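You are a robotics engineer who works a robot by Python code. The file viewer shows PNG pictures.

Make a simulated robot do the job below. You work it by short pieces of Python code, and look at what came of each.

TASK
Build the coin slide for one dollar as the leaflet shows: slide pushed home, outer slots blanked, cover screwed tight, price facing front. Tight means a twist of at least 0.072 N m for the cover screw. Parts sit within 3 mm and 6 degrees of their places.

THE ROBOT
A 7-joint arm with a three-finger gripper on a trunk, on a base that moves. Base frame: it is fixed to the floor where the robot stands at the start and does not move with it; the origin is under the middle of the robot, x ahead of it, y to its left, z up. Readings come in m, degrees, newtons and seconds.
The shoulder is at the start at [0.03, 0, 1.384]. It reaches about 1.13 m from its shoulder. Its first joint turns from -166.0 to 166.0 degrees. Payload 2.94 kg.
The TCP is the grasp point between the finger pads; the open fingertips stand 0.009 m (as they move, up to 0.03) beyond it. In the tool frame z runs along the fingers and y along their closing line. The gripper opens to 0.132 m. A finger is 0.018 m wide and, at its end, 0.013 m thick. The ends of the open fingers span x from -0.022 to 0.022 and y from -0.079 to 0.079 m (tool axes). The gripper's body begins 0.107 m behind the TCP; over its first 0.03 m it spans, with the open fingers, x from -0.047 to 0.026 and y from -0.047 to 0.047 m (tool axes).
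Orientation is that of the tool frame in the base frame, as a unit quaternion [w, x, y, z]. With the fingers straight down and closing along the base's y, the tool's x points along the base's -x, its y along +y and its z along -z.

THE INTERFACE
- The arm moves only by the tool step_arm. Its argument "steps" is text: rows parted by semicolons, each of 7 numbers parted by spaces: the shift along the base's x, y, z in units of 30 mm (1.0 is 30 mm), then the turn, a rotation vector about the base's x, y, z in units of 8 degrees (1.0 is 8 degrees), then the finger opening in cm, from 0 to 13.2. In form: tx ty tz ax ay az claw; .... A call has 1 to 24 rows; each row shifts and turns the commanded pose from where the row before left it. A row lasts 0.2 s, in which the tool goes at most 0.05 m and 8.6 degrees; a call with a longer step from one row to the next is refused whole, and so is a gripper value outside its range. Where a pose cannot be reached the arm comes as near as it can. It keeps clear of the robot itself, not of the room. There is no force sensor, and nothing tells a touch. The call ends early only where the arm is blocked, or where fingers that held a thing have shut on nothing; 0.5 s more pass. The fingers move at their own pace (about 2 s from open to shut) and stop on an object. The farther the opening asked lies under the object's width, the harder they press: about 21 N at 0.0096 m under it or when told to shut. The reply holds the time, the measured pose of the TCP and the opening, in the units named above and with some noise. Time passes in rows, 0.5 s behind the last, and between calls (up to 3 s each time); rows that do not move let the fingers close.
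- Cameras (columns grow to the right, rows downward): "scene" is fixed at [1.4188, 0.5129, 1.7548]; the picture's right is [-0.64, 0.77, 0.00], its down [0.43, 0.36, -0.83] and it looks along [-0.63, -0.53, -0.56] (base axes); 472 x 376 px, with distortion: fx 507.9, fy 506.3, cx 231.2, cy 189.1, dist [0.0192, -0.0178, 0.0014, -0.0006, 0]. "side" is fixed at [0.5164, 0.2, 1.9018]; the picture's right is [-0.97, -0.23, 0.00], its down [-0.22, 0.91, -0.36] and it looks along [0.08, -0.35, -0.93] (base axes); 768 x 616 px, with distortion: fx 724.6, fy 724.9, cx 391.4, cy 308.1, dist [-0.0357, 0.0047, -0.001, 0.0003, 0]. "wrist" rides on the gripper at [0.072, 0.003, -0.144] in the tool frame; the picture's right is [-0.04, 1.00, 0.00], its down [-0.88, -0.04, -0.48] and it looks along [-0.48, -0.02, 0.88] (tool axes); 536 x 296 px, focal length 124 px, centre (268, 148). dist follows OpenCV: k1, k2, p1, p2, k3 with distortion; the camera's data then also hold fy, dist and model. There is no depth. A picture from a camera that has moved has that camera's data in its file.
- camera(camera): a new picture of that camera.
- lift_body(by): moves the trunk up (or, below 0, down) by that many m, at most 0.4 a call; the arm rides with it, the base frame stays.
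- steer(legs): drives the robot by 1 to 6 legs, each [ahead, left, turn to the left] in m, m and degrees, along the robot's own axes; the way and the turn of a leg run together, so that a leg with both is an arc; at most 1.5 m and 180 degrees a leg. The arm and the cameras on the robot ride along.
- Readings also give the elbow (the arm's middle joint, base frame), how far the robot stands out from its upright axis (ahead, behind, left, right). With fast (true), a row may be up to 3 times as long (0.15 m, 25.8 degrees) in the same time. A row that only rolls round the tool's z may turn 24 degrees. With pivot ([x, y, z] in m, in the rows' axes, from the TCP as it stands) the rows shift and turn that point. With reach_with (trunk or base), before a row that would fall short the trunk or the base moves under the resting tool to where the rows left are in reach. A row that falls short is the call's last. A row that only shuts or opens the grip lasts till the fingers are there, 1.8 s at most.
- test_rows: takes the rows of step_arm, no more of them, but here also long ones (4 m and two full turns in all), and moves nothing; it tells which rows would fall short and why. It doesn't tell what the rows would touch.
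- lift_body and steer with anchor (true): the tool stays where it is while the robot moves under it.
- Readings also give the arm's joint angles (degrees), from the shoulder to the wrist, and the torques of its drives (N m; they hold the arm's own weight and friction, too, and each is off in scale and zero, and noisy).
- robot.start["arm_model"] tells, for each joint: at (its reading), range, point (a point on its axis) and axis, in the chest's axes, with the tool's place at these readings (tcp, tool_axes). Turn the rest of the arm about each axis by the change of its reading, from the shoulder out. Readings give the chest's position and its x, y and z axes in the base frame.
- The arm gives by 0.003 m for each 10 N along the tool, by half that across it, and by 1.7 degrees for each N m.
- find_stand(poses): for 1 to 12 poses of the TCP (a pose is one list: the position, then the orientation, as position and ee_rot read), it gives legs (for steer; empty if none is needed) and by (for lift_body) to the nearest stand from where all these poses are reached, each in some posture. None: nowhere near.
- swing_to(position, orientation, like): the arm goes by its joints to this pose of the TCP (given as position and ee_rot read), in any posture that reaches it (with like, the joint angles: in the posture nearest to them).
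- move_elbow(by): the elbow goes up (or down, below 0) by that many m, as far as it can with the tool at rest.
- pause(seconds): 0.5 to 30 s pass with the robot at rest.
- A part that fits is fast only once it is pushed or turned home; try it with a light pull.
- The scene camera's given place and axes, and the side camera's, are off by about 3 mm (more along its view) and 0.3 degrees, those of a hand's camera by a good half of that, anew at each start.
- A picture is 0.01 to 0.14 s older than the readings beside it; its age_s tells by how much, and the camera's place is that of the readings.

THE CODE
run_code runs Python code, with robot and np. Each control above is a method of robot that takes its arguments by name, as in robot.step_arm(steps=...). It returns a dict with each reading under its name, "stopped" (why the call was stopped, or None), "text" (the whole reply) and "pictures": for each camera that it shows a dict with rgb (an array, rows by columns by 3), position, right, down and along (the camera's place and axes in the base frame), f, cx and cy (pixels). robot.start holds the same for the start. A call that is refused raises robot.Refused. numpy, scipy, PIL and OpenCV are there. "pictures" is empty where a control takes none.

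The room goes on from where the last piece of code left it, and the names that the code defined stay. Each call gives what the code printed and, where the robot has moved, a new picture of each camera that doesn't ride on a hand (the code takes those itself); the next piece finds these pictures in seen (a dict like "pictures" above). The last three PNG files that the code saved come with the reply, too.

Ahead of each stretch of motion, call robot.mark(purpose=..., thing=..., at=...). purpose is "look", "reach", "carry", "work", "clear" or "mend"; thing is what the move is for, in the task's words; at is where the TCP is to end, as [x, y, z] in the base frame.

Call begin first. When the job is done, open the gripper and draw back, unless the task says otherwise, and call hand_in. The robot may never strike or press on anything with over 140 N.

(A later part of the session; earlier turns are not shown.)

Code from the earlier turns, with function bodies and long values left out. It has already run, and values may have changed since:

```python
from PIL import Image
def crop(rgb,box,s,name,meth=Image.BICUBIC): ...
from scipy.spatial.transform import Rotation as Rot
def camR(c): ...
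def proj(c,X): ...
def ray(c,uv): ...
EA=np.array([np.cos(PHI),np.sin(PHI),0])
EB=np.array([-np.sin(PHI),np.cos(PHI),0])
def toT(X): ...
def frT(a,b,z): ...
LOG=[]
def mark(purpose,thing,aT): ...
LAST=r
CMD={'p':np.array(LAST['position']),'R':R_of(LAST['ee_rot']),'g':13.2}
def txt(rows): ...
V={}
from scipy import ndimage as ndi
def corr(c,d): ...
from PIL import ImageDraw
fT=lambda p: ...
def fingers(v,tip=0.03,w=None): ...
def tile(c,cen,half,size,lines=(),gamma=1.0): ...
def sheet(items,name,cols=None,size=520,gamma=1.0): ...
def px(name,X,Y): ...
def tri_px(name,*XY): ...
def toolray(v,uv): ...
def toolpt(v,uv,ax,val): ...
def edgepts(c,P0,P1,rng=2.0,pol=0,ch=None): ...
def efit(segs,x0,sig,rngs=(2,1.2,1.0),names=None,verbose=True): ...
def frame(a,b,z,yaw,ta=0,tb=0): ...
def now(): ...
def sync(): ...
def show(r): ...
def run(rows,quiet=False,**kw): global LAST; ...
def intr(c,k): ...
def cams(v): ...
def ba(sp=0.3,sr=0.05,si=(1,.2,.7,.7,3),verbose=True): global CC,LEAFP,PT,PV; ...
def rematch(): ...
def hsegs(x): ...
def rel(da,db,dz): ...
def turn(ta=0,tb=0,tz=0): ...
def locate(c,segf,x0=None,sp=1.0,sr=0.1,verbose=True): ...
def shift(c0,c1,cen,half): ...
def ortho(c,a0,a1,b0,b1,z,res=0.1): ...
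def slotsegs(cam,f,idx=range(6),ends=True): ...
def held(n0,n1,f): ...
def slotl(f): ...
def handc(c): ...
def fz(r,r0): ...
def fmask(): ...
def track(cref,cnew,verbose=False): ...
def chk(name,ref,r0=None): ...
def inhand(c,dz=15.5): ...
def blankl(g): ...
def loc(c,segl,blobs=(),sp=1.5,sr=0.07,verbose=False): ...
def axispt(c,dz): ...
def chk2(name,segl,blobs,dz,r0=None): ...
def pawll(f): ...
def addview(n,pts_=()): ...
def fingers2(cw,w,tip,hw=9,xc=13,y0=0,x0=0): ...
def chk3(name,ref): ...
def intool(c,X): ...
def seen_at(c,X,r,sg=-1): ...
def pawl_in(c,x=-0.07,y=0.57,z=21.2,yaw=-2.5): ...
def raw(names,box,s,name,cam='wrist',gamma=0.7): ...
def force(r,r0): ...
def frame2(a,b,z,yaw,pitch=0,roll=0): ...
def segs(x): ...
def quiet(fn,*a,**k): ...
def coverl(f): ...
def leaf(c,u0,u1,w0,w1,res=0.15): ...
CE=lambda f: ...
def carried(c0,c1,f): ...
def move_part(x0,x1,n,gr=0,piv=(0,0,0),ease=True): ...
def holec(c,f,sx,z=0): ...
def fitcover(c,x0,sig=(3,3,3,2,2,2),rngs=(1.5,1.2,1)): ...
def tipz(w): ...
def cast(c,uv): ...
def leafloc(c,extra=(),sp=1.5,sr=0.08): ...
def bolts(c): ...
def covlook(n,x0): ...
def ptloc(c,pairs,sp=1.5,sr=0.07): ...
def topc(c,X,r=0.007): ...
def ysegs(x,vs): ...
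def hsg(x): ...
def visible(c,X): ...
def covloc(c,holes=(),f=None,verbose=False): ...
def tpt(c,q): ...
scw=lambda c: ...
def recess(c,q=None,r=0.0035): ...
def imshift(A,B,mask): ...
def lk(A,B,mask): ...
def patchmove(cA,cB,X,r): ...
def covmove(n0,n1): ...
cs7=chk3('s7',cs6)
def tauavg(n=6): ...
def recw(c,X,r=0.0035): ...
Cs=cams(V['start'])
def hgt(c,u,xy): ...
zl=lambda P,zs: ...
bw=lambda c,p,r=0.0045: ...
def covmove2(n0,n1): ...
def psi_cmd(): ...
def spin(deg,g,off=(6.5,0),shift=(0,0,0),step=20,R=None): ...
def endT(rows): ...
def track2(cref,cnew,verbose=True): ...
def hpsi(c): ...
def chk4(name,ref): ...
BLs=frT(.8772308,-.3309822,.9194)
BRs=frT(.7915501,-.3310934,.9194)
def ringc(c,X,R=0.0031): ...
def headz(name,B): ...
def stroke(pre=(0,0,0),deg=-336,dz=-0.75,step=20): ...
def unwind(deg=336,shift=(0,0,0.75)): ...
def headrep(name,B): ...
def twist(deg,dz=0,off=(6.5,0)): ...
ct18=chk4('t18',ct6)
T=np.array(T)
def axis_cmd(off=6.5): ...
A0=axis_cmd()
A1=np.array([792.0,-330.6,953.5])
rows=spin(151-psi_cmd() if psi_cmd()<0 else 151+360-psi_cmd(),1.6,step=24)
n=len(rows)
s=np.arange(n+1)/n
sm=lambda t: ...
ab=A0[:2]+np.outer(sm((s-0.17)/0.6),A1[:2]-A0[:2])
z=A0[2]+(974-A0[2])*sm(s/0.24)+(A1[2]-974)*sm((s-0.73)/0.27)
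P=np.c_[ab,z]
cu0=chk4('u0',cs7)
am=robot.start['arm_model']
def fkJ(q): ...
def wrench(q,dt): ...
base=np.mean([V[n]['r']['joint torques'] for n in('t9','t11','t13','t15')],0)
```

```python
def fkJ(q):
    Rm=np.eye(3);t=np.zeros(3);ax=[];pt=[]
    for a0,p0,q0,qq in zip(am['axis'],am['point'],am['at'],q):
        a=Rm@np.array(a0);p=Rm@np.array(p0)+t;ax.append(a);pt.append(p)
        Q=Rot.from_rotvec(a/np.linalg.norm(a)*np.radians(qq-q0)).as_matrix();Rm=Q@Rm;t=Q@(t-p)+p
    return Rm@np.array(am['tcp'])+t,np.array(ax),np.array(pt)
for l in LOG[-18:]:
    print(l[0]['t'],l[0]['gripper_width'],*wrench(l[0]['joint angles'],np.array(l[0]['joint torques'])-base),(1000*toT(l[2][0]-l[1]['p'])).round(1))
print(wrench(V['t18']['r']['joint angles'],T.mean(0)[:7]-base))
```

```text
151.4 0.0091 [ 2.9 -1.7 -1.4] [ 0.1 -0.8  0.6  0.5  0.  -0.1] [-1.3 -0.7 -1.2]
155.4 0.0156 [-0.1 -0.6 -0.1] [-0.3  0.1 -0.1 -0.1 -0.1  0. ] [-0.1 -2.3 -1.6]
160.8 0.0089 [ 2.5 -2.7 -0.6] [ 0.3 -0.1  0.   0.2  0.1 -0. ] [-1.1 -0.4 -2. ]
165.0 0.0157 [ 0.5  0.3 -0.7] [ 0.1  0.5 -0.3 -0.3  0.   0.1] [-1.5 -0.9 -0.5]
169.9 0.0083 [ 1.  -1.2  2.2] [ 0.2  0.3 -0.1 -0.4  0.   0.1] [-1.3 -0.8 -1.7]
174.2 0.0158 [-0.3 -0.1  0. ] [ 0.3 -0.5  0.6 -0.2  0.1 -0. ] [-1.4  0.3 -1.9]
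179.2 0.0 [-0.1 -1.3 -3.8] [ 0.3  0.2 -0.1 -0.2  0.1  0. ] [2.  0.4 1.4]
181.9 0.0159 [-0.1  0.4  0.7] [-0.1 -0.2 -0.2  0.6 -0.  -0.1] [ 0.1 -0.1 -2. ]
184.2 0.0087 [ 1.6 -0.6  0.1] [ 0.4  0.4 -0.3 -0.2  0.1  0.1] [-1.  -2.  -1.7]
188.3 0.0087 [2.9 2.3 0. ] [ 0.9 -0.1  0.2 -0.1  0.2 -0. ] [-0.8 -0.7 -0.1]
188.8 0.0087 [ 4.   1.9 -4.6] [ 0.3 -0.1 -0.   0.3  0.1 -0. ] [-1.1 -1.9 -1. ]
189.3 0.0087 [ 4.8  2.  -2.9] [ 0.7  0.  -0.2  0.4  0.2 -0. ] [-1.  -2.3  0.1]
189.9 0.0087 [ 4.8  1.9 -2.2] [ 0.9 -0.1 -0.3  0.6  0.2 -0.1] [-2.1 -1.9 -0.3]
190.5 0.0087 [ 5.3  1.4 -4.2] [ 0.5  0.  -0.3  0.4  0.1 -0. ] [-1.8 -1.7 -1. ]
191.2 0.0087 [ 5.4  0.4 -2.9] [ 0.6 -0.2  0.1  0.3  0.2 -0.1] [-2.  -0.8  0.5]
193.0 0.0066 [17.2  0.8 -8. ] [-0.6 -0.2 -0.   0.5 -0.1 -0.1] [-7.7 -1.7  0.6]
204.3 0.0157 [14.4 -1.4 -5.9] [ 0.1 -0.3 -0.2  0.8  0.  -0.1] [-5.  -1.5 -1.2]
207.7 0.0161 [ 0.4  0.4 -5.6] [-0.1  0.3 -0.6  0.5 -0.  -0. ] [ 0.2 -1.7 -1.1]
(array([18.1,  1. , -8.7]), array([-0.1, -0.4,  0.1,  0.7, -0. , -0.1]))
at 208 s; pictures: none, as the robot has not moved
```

```python
Rfree=LAST
r=stroke((-0.9,0.6,0),deg=-335,dz=-0.3)
cu1=chk4('u1',cu0);print(wrench(r['joint angles'],np.array(r['joint torques'])-Rfree['joint torques']))
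raw(['u0','u1'],(245,110,295,155),15,'c','wrist',0.55)
if r['gripper_width']>0.008 and not r['stopped']:
    r=unwind(335,shift=(0,0,-0.2))
    cu2=chk4('u2',cu0);headrep('u2',BRs);covmove('u0','u2')
```

```text
t 213.2 hand [ 784.71 -331.93  952.97] psi -183.90 zaxis [-0.0079 -0.0009 -1.    ] w 0.0087 stop None
   q [  7.2  39.2  36.5  77.4  -0.2  27.  166.5] tau [ -0.74 -29.89 -20.06  -7.26   0.65  -0.31  -0.05]
   hand-cmd mm [ 0.1  -2.38 -0.23] deg [-0.05  0.45  0.1 ]  hand-read [ 0.9 -1.6  1.1]
track2 135 med 0.1 [-1.3  -0.47  0.67 -0.2   0.1   0.13]
   TRUE hand [ 785.46 -330.41  951.89] true-cmd [ 0.84 -0.86 -1.31] psi -183.833 cmd -184.0 grip pt [ 791.85 -330.87  929.36]
(array([ 1.6,  1.6, -0.4]), array([ 0.4,  0.1, -0.1, -0.2,  0.1,  0. ]))
t 217.7 hand [ 785.99 -327.37  953.79] psi 151.09 zaxis [-0.0054 -0.0038 -1.    ] w 0.016 stop None
   q [   6.8   39.6   35.4   78.4   -0.6   26.4 -167.7] tau [  0.5  -29.26 -19.7   -6.96   0.27  -0.1   -0.05]
   hand-cmd mm [ 0.58 -0.52  0.79] deg [-0.22  0.31  0.09]  hand-read [0.8 0.3 2.1]
track2 219 med 0.04 [-0.8  -0.33  0.47 -0.37 -0.02  0.15]
   TRUE hand [ 787.22 -327.24  952.75] true-cmd [ 1.81 -0.39 -0.25] psi 151.232 cmd 151.0 grip pt [ 792.91 -330.56  930.28]
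head z by side (np.float64(929.2), array([-0., -0.])) tri [ 788.   -330.49  935.61] in tool [ 2.18  2.39 17.17]
side {'Lhole': [0.0, -0.0], 'handle': [-0.01, 0.0], 'Lfront': [0.01, 0.03]}
scene {'Lhole': [0.01, 0.02], 'handle': [-0.01, 0.05], 'Lfront': [0.0, 0.51]}
at 218 s; pictures: scene, side, c.png, a.png
```

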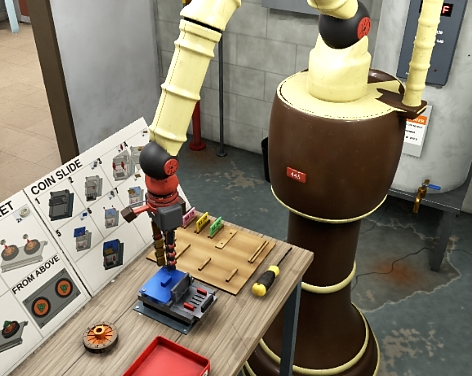

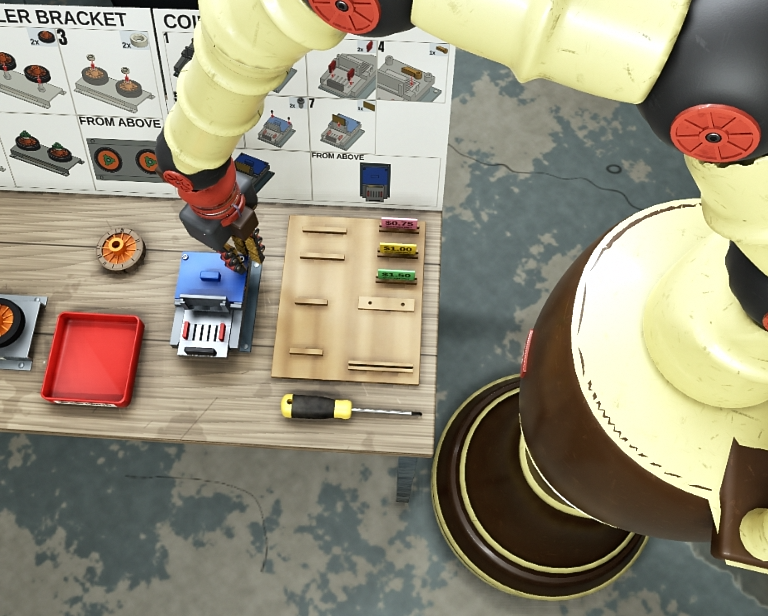

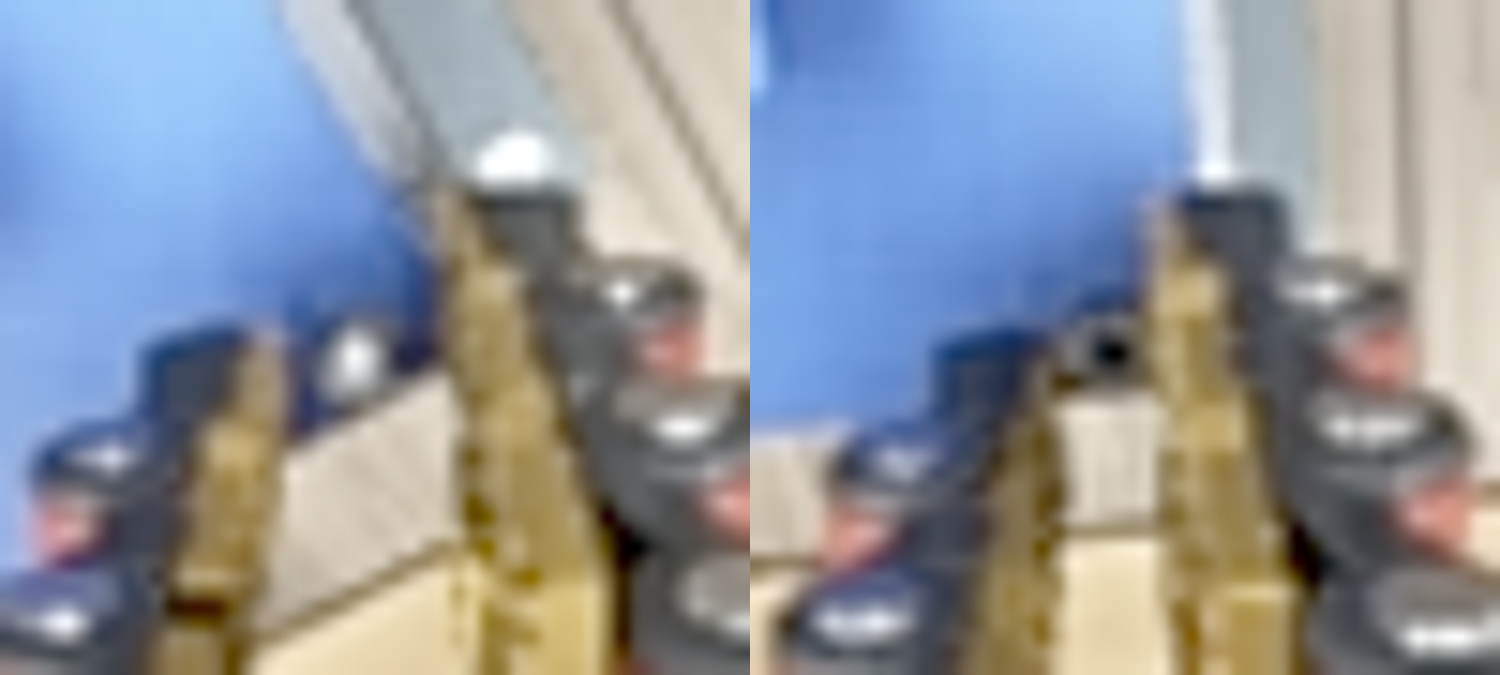

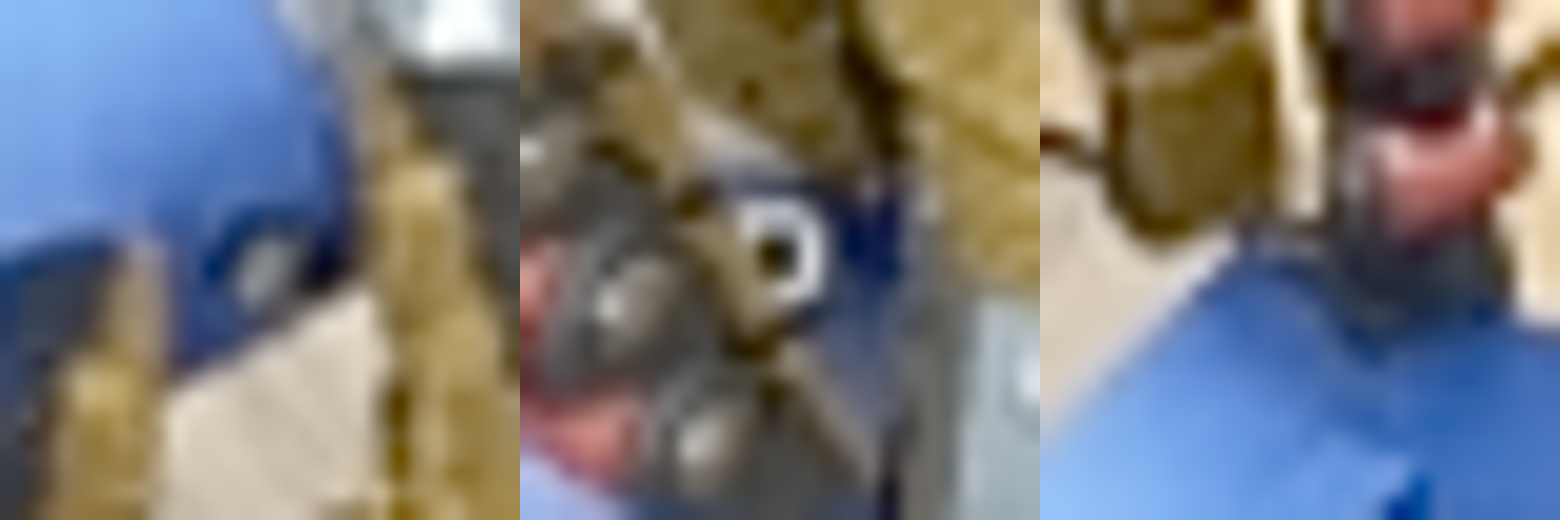

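```python
baseR=np.mean([V[n]['r']['joint torques'] for n in('u0','u2')],0)
r=stroke((-0.9,-0.1,-1.1),deg=-335,dz=-0.2)
cu3=chk4('u3',cu1);print(wrench(r['joint angles'],np.array(r['joint torques'])-baseR))
raw(['u1','u3'],(245,110,295,155),15,'c','wrist',0.55)
```

```text
t 222.7 hand [ 784.15 -331.48  953.31] psi -184.07 zaxis [-0.003  -0.0002 -1.    ] w 0.0088 stop None
   q [  7.3  39.2  36.3  77.9   0.1  26.4 166.3] tau [ -0.58 -29.82 -20.25  -6.75   0.27  -0.01  -0.02]
   hand-cmd mm [ 0.43 -1.83  1.61] deg [-0.01  0.17 -0.07]  hand-read [ 0.5 -0.2  1.6]
track2 200 med 0.04 [-3.42 -0.61  1.89 -0.35 -0.82  0.9 ]
   TRUE hand [ 784.82 -330.33  950.94] true-cmd [ 1.1  -0.68 -0.76] psi -182.891 cmd -184.0 grip pt [ 791.37 -330.84  928.46]
(array([0.1, 0.8, 1. ]), array([-0.4,  0.2, -0.3,  0.1, -0.1,  0. ]))
at 223 s; pictures: scene, side, c.png
```

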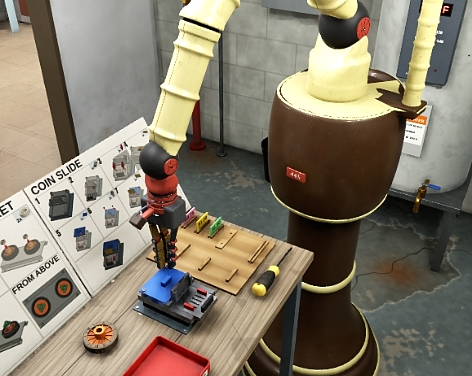

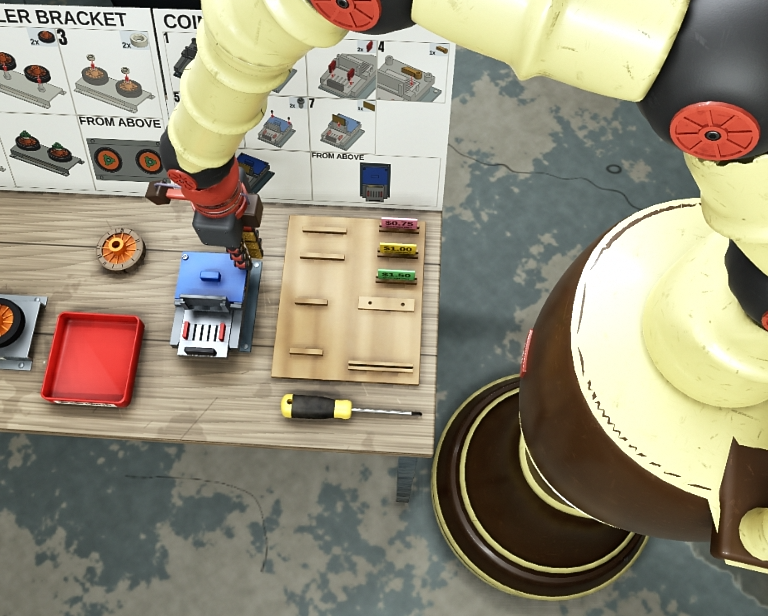

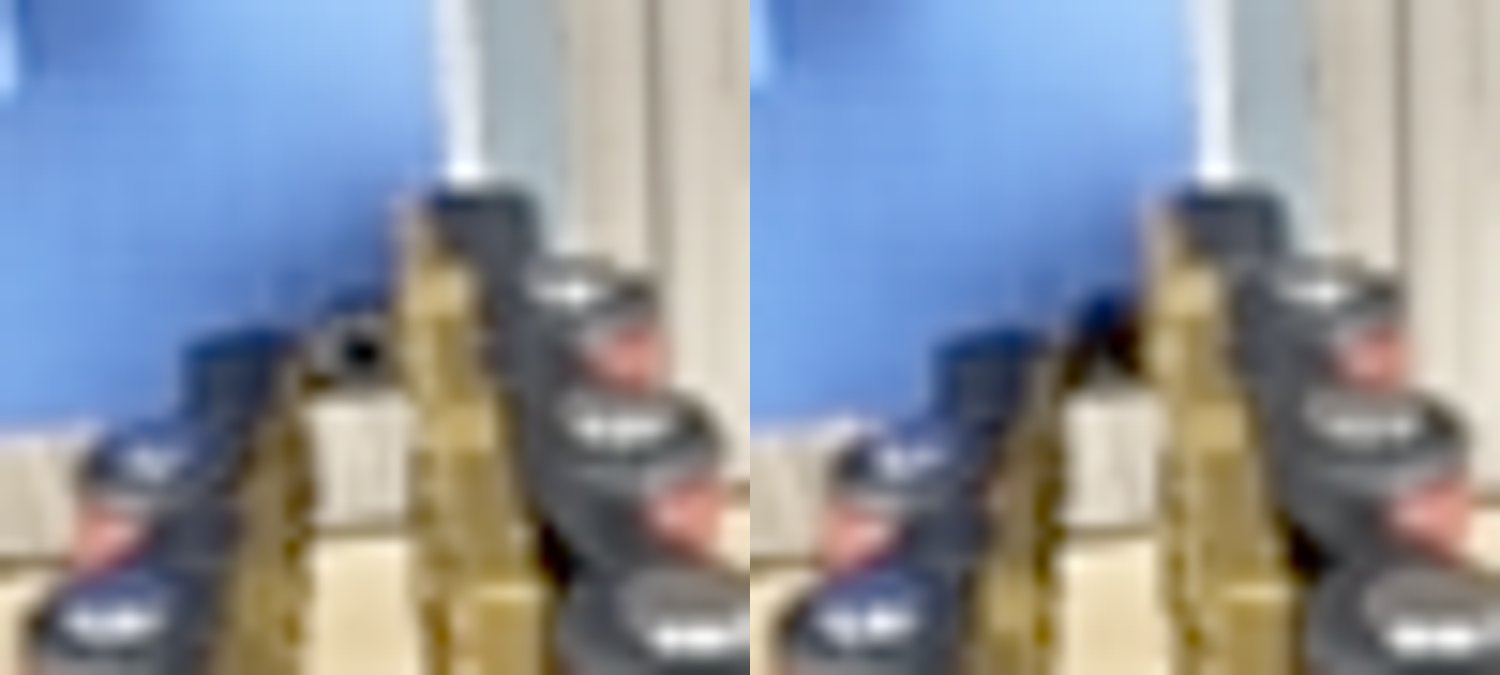

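```python
baseR=np.mean([V[n]['r']['joint torques'] for n in('u0','u2','u3')],0)
mark('work','cover screw',rel(0,0,8));up=0
for i,d in enumerate((4,2,2,2)):
    r=run([np.r_[0,0,0.001,0,0,0,0]]*d,quiet=True);up+=d
    F=wrench(r['joint angles'],np.array(r['joint torques'])-baseR);print(up,r['gripper_width'],F)
    c=chk4('u4_%d'%i,cu3)
    if F[0][2]>19.5 or axispt(c,0)[2]>952.6 or r['gripper_width']<0.0078: break
```

```text
4 0.0088 (array([-2.3,  0.5,  9.4]), array([ 0.1,  0.2, -0.3,  0.1,  0. ,  0. ]))
track2 209 med 0.04 [-0.36 -0.85  0.21 -0.18  0.01  0.05]
   TRUE hand [ 784.84 -330.41  951.28] true-cmd [ 1.12 -0.76 -4.42] psi -183.75 cmd -184.0 grip pt [ 791.28 -330.84  928.76]
6 0.0002 (array([-0.1, -0.8, -1.4]), array([ 0.5, -0. , -0.1,  0.3,  0.1, -0. ]))
track2 210 med 0.04 [-1.92  0.06 -0.7  -0.2  -0.02  0.01]
   TRUE hand [ 783.92 -329.77  956.84] true-cmd [ 0.2  -0.12 -0.86] psi -183.725 cmd -184.0 grip pt [ 790.41 -330.18  934.35]
at 225 s; pictures: scene, side
```

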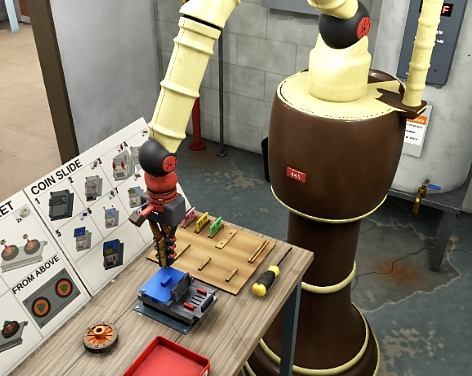

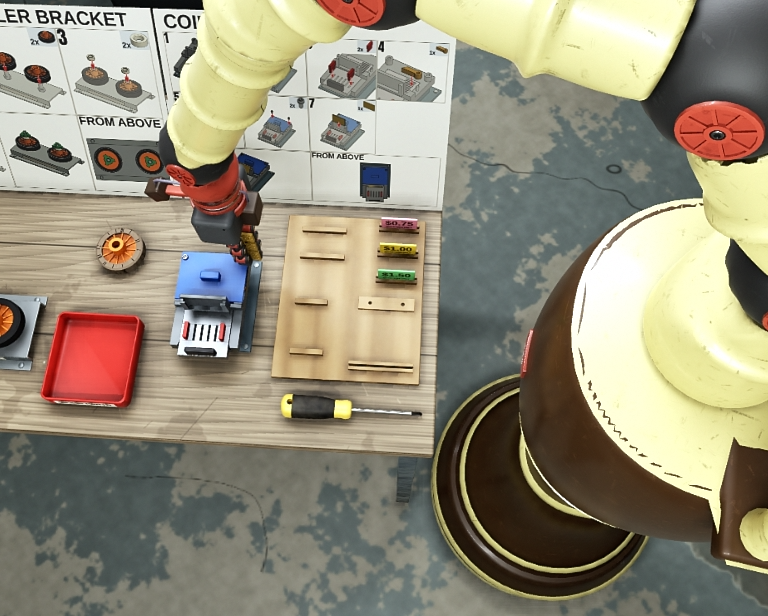

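```python
def rect(c,O,ex,ey,half,size=380,gamma=1.0,order=3):
    g=np.linspace(-half,half,size);X,Y=np.meshgrid(g,g);U=proj(c,O+X.reshape(-1,1)*ex+Y.reshape(-1,1)*ey)-.5
    I=np.stack([ndi.map_coordinates(c['rgb'][...,k].astype(float),[U[:,1],U[:,0]],order=order) for k in range(3)],-1).reshape(size,size,3)
    return (255*(np.clip(I,0,255)/255)**gamma).astype(np.uint8)
def grid(ims,cols,name,labels=None):
    h,w=ims[0].shape[:2];rows=-(-len(ims)//cols);im=Image.new('RGB',(w*cols,h*rows))
    for i,I in enumerate(ims):
        t=Image.fromarray(I)
        if labels: ImageDraw.Draw(t).text((4,4),labels[i],fill='red')
        im.paste(t,(i%cols*w,i//cols*h))
    im.save(name+'.png')
o,d=ray(Cs['side'],(300.7,102.7));O_,nn=LEAFP;IC=o+d*((O_-o)@nn/(d@nn));ex=-EA;ey=np.cross(nn,ex);ey*=-np.sign(ey[2])
cand=[]
for n,vv in V.items():
    c=vv.get('cw') or cams(vv)['wrist']
    if (IC-c['position'])@camR(c)[2]>0.02:
        u=proj(c,[IC,IC+ex*.001,IC+ey*.001]);J=u[1:]-u[0]
        if 10<u[0,0]<526 and 10<u[0,1]<(250 if abs(u[0,0]-268)>150 else 205): cand.append((np.linalg.svd(J)[1].min(),n,c))
cand.sort(key=lambda x:-x[0]);print([(round(a,2),n) for a,n,c in cand[:8]])
grid([rect(c,IC,ex,ey,0.016) for a,n,c in cand[:7]]+[rect(Cs['side'],IC,ex,ey,0.016)],4,'a',[n for a,n,c in cand[:7]]+['side'])
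TP=frT(.52,-.13,.875);cand=[]
for n,vv in V.items():
    c=vv.get('cw') or cams(vv)['wrist']
    if (TP-c['position'])@camR(c)[2]>0.02 and visible(c,TP):
        u=proj(c,[TP,TP+EA*.001,TP+EB*.001]);J=u[1:]-u[0];cand.append((np.linalg.svd(J)[1].min(),n,c))
cand.sort(key=lambda x:-x[0]);print([(round(a,2),n) for a,n,c in cand[:8]])
sheet([(c,TP,0.03,[]) for a,n,c in cand[:6]]+[(Cs['side'],TP,.03,[]),(Cs['scene'],TP,.03,[])],'b',cols=4,size=380)
crop(V['u3']['side']['rgb'],(270,380,435,435),9,'c.png')
```

```text
[(np.float64(1.36), 'v2'), (np.float64(1.34), 'v5'), (np.float64(0.87), 't15'), (np.float64(0.84), 'u4_0'), (np.float64(0.83), 'u1'), (np.float64(0.83), 'u3'), (np.float64(0.82), 'u4_1'), (np.float64(0.06), 'v0')]
[(np.float64(0.8), 'b1'), (np.float64(0.8), 'b2'), (np.float64(0.69), 'b0'), (np.float64(0.66), 'c1'), (np.float64(0.62), 'c0'), (np.float64(0.36), 't17'), (np.float64(0.32), 'c7'), (np.float64(0.32), 'c4')]
at 225 s; pictures: a.png, b.png, c.png
```

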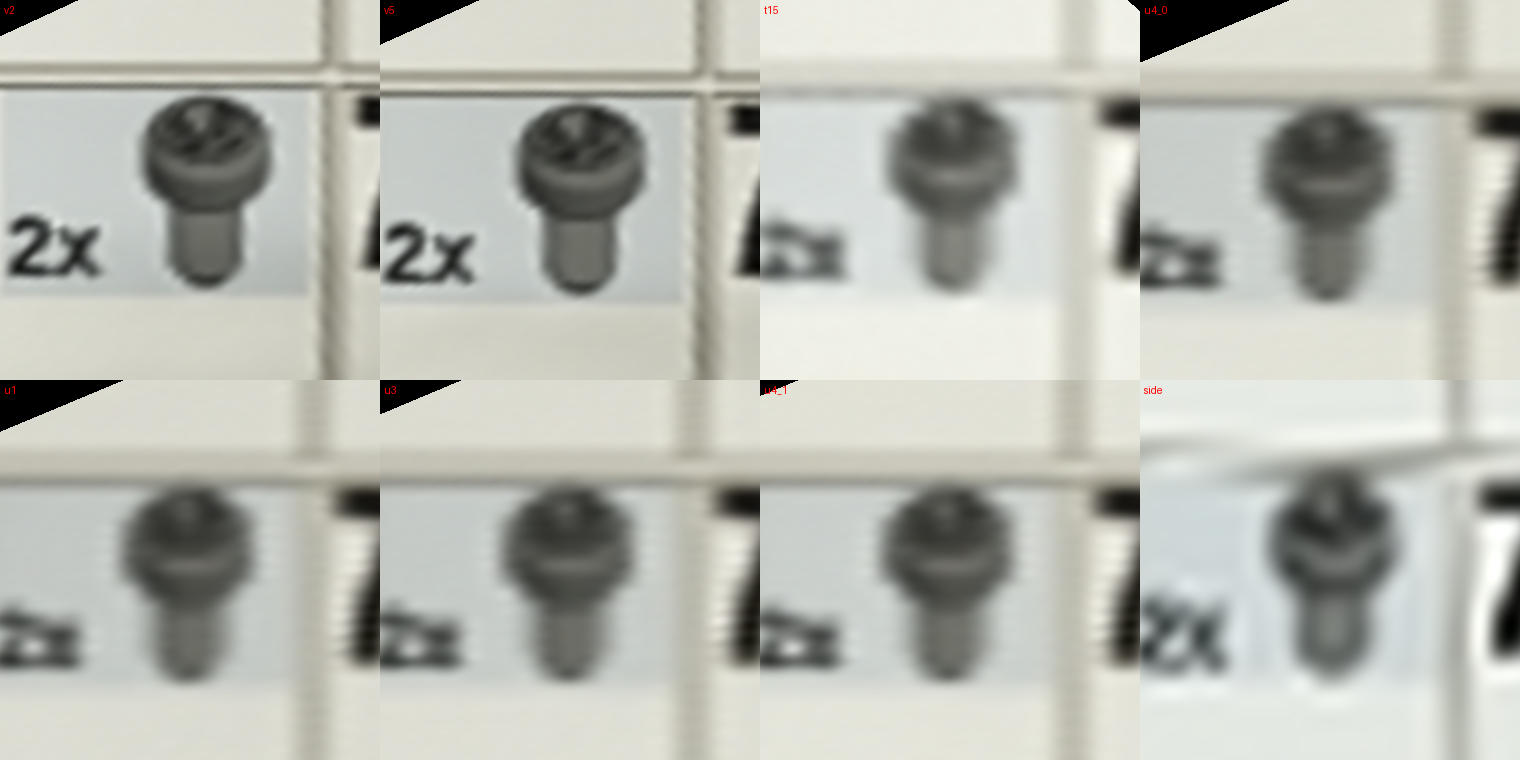

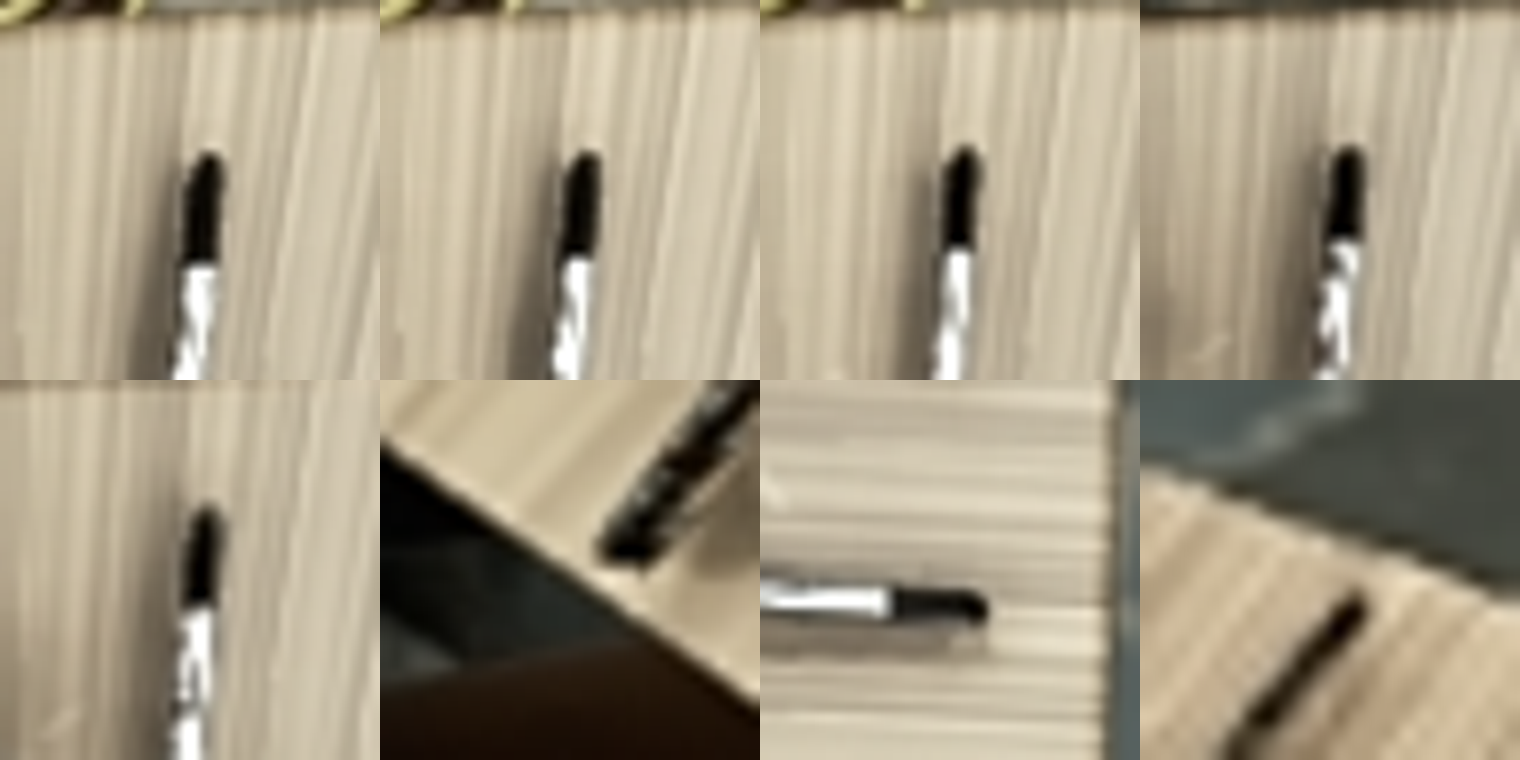

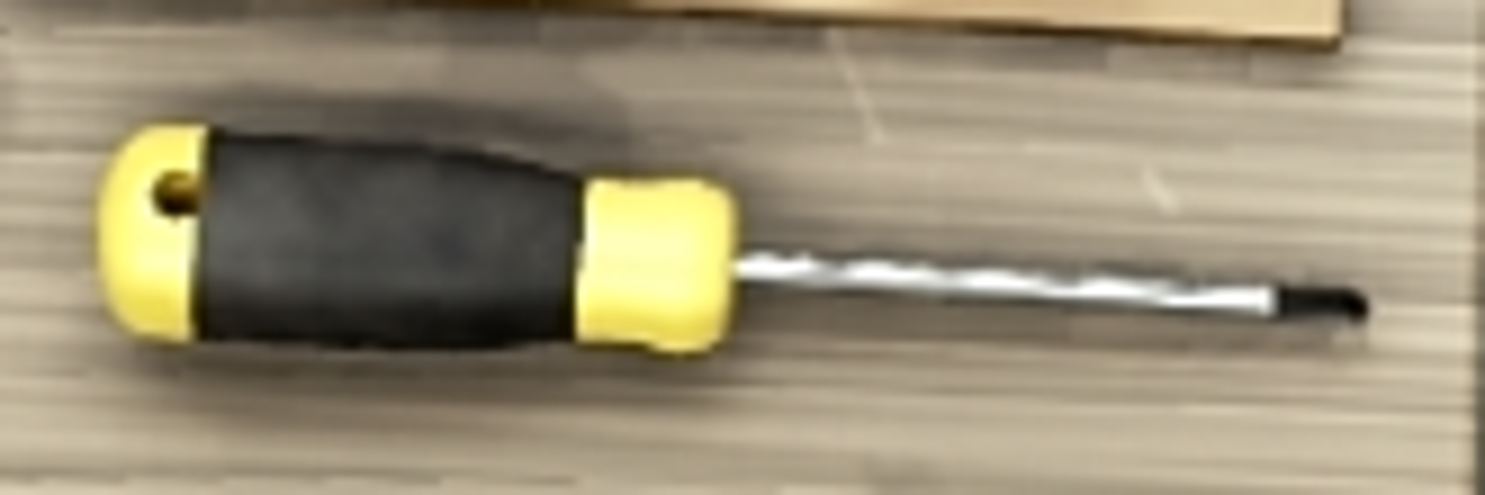

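```python
rows=spin(335,1.6,step=24);rows[-8:,2]-=0.0060/8
mark('work','cover screw',endT(rows));r=run(rows,fast=True)
cu5=chk4('u5',cu2);headrep('u5',BRs);covmove('u0','u5')
```

```text
t 229.5 hand [ 784.18 -327.02  950.85] psi 151.12 zaxis [-0.0052 -0.002  -1.    ] w 0.0154 stop None
   q [   6.9   39.    37.    77.4   -0.5   26.5 -167.9] tau [  0.21 -27.05 -19.58  -6.64   0.22   0.05  -0.05]
   hand-cmd mm [-0.33 -0.07 -0.85] deg [-0.11  0.3   0.13]  hand-read [1.5 0.9 1.6]
track2 196 med 0.06 [-0.35 -0.1   0.86 -0.23 -0.02  0.06]
   TRUE hand [ 784.54 -326.88  949.76] true-cmd [ 0.03  0.07 -1.94] psi 151.188 cmd 151.0 grip pt [ 790.17 -330.14  927.26]
head z by side (np.float64(928.58), array([-0.07, -0.04])) tri [ 787.68 -329.86  936.22] in tool [ 4.18  1.04 13.55]
side {'Lhole': [0.01, 0.0], 'handle': [-0.1, 0.04], 'Lfront': [-0.0, -0.01]}
scene {'Lhole': [-0.01, 0.02], 'handle': [0.15, -0.02], 'Lfront': [-0.01, 0.46]}
at 230 s; pictures: scene, side, a.png
```

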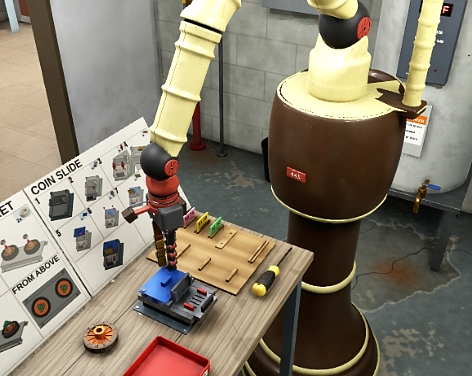

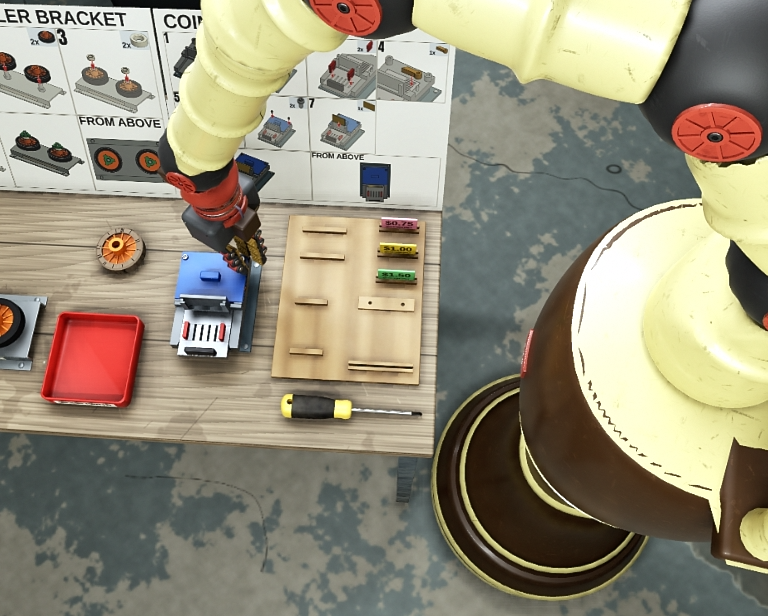

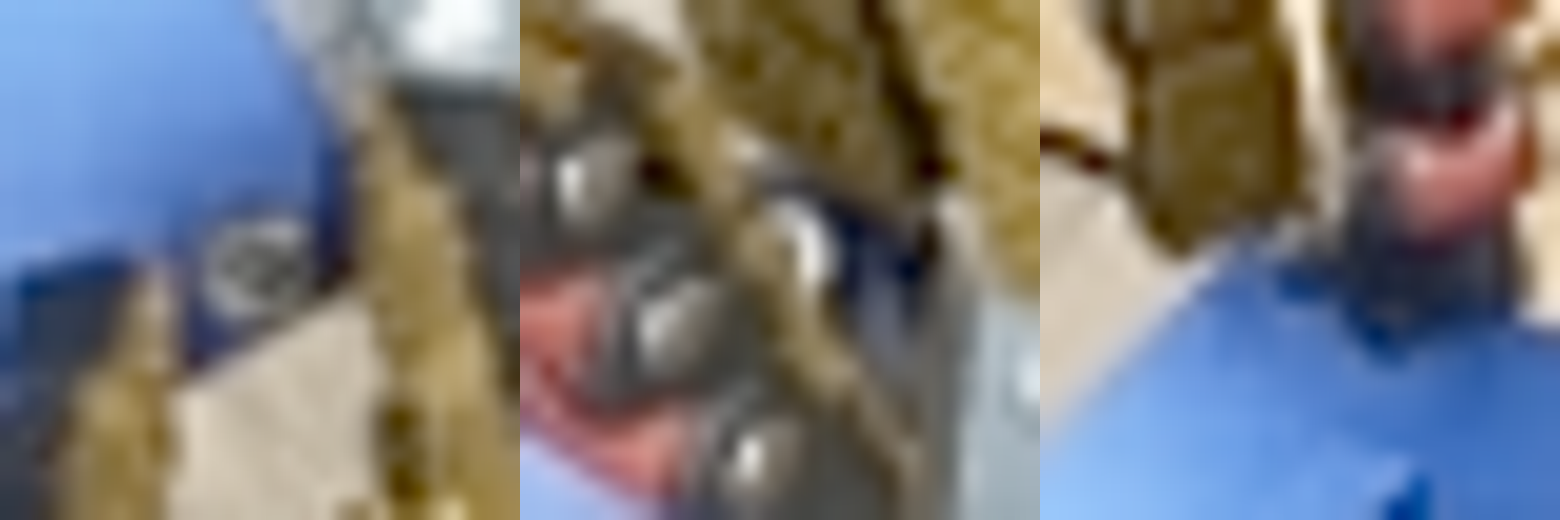

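```python
r=stroke((1.1,-0.4,0.8),deg=-335,dz=0)
cu6=chk4('u6',cu1);print(wrench(r['joint angles'],np.array(r['joint torques'])-baseR))
raw(['u3','u6'],(245,110,295,155),15,'c','wrist',0.55)
if r['gripper_width']>0.008 and not r['stopped']:
    r=unwind(335,shift=(-0.2,0.1,-0.3))
    cu7=chk4('u7',cu2);headrep('u7',BRs);covmove('u0','u7')
```

```text
t 234.7 hand [ 784.18 -330.44  949.4 ] psi -183.78 zaxis [-0.0013  0.0001 -1.    ] w 0.0088 stop None
   q [  7.3  38.8  37.3  77.2   0.   26.4 166.3] tau [ -0.64 -31.06 -22.31  -7.91   0.57   0.01  -0.07]
   hand-cmd mm [-0.63 -0.4  -3.1 ] deg [0.01 0.08 0.22]  hand-read [ 0.6  0.3 -0.9]
track2 196 med 0.03 [-0.13  0.04 -0.63 -0.18  0.03 -0.08]
   TRUE hand [ 784.91 -330.31  949.75] true-cmd [ 0.09 -0.26 -2.75] psi -183.868 cmd -184.0 grip pt [ 791.43 -330.81  927.26]
(array([0.6, 1.5, 3.7]), array([ 0.3,  0.8, -0.7, -0.2,  0.1,  0.1]))
t 238.8 hand [ 783.98 -328.35  949.89] psi 151.40 zaxis [-0.0044  0.0005 -1.    ] w 0.0158 stop None
   q [   7.1   39.    37.2   77.1    0.1   26.7 -168.9] tau [  0.14 -29.14 -20.06  -7.29   0.18   0.03   0.04]
   hand-cmd mm [-1.44 -1.1  -2.31] deg [0.03 0.25 0.4 ]  hand-read [-0.1  1.  -0.2]
track2 197 med 0.04 [-0.7  -0.23 -0.75 -0.21  0.18  0.04]
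   TRUE hand [ 785.52 -327.9   950.16] true-cmd [ 0.11 -0.65 -2.04] psi 151.354 cmd 151.0 grip pt [ 791.21 -331.03  927.66]
head z by side (np.float64(927.75), array([-0.1 , -0.05])) tri [ 787.62 -330.59  934.48] in tool [ 3.14  1.37 15.68]
side {'Lhole': [0.0, -0.0], 'handle': [-0.05, 0.03], 'Lfront': [-0.01, 0.01]}
scene {'Lhole': [0.0, -0.0], 'handle': [0.16, 0.02], 'Lfront': [-0.01, -0.05]}
at 239 s; pictures: scene, side, c.png, a.png
```

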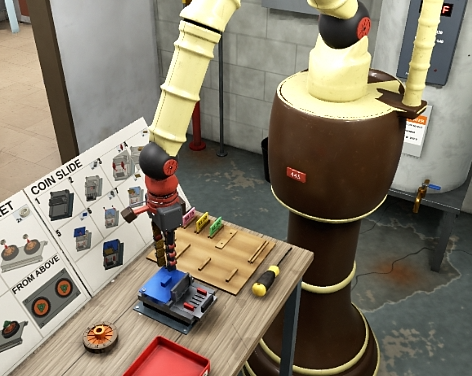

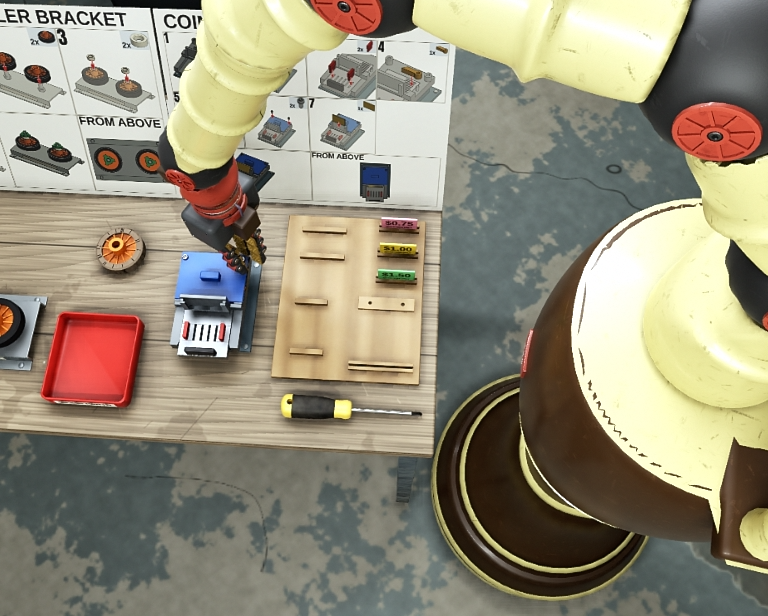

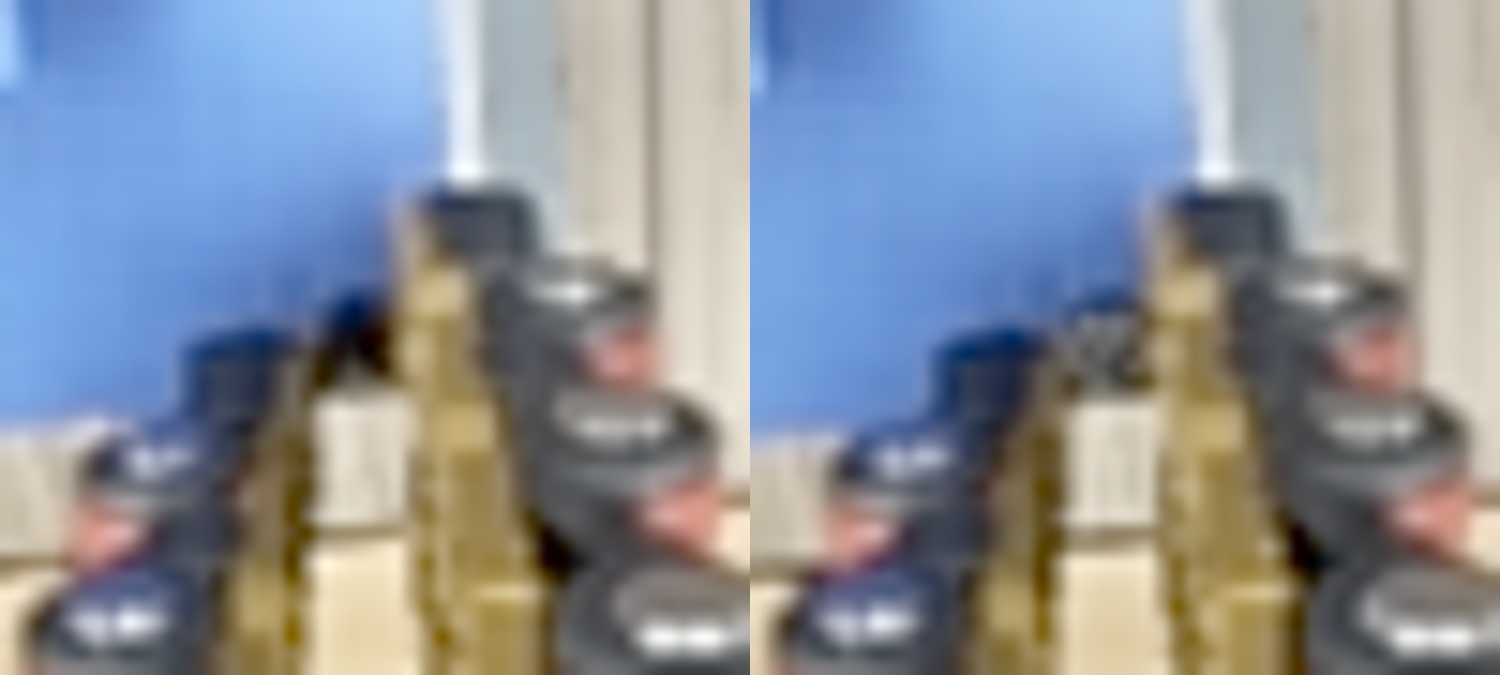

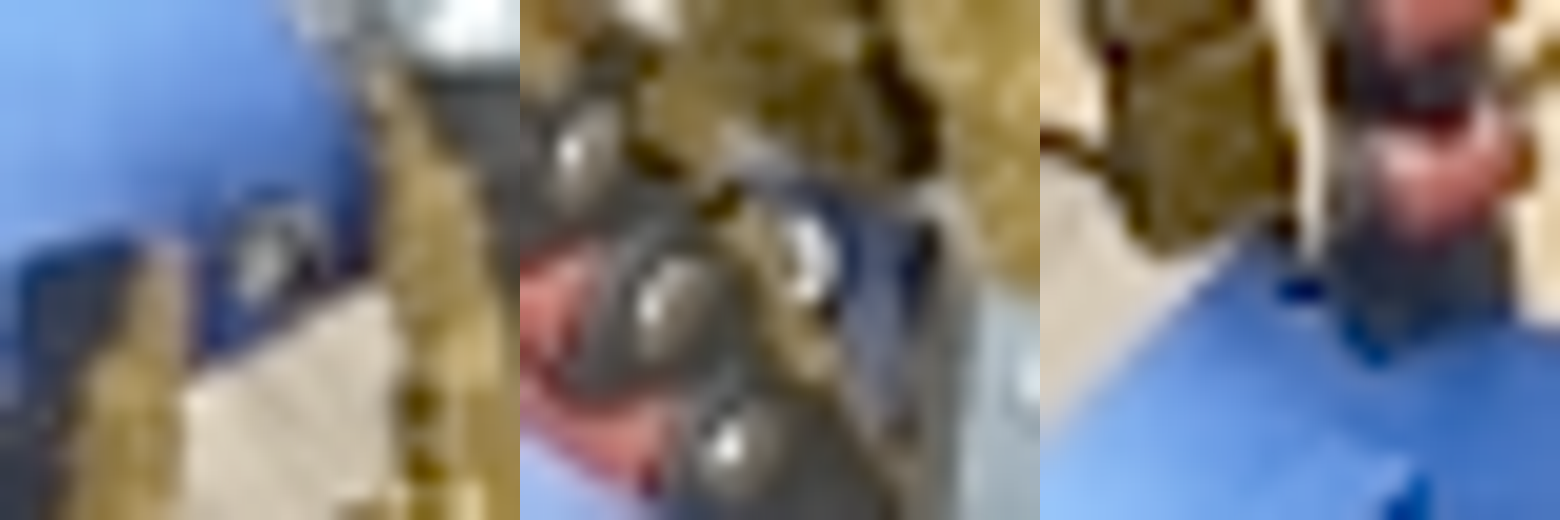

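```python
ns=['t7','t9','t11','t13','t15','u0','u3','u7']
grid([np.array(Image.fromarray(V[n]['side']['rgb']).crop((179,250,192,263)).resize((380,380),Image.NEAREST)) for n in ns],4,'a',ns)
print([headz(n,BLs)[0] for n in ns])
ns=['t7','t9','t11','t13','t15','u0','u2','u5','u7','u1','u3','u6']
grid([rect(V[n]['cw'],frT(.8775,-.3310,.9272),-EA,EB,0.008,gamma=1.0 if n[0]=='u' else .7) for n in ns],4,'b',ns)
```

```text
[np.float64(929.5), np.float64(928.92), np.float64(928.22), np.float64(927.45), np.float64(927.26), np.float64(927.51), np.float64(927.49), np.float64(927.51)]
at 239 s; pictures: a.png, b.png
```

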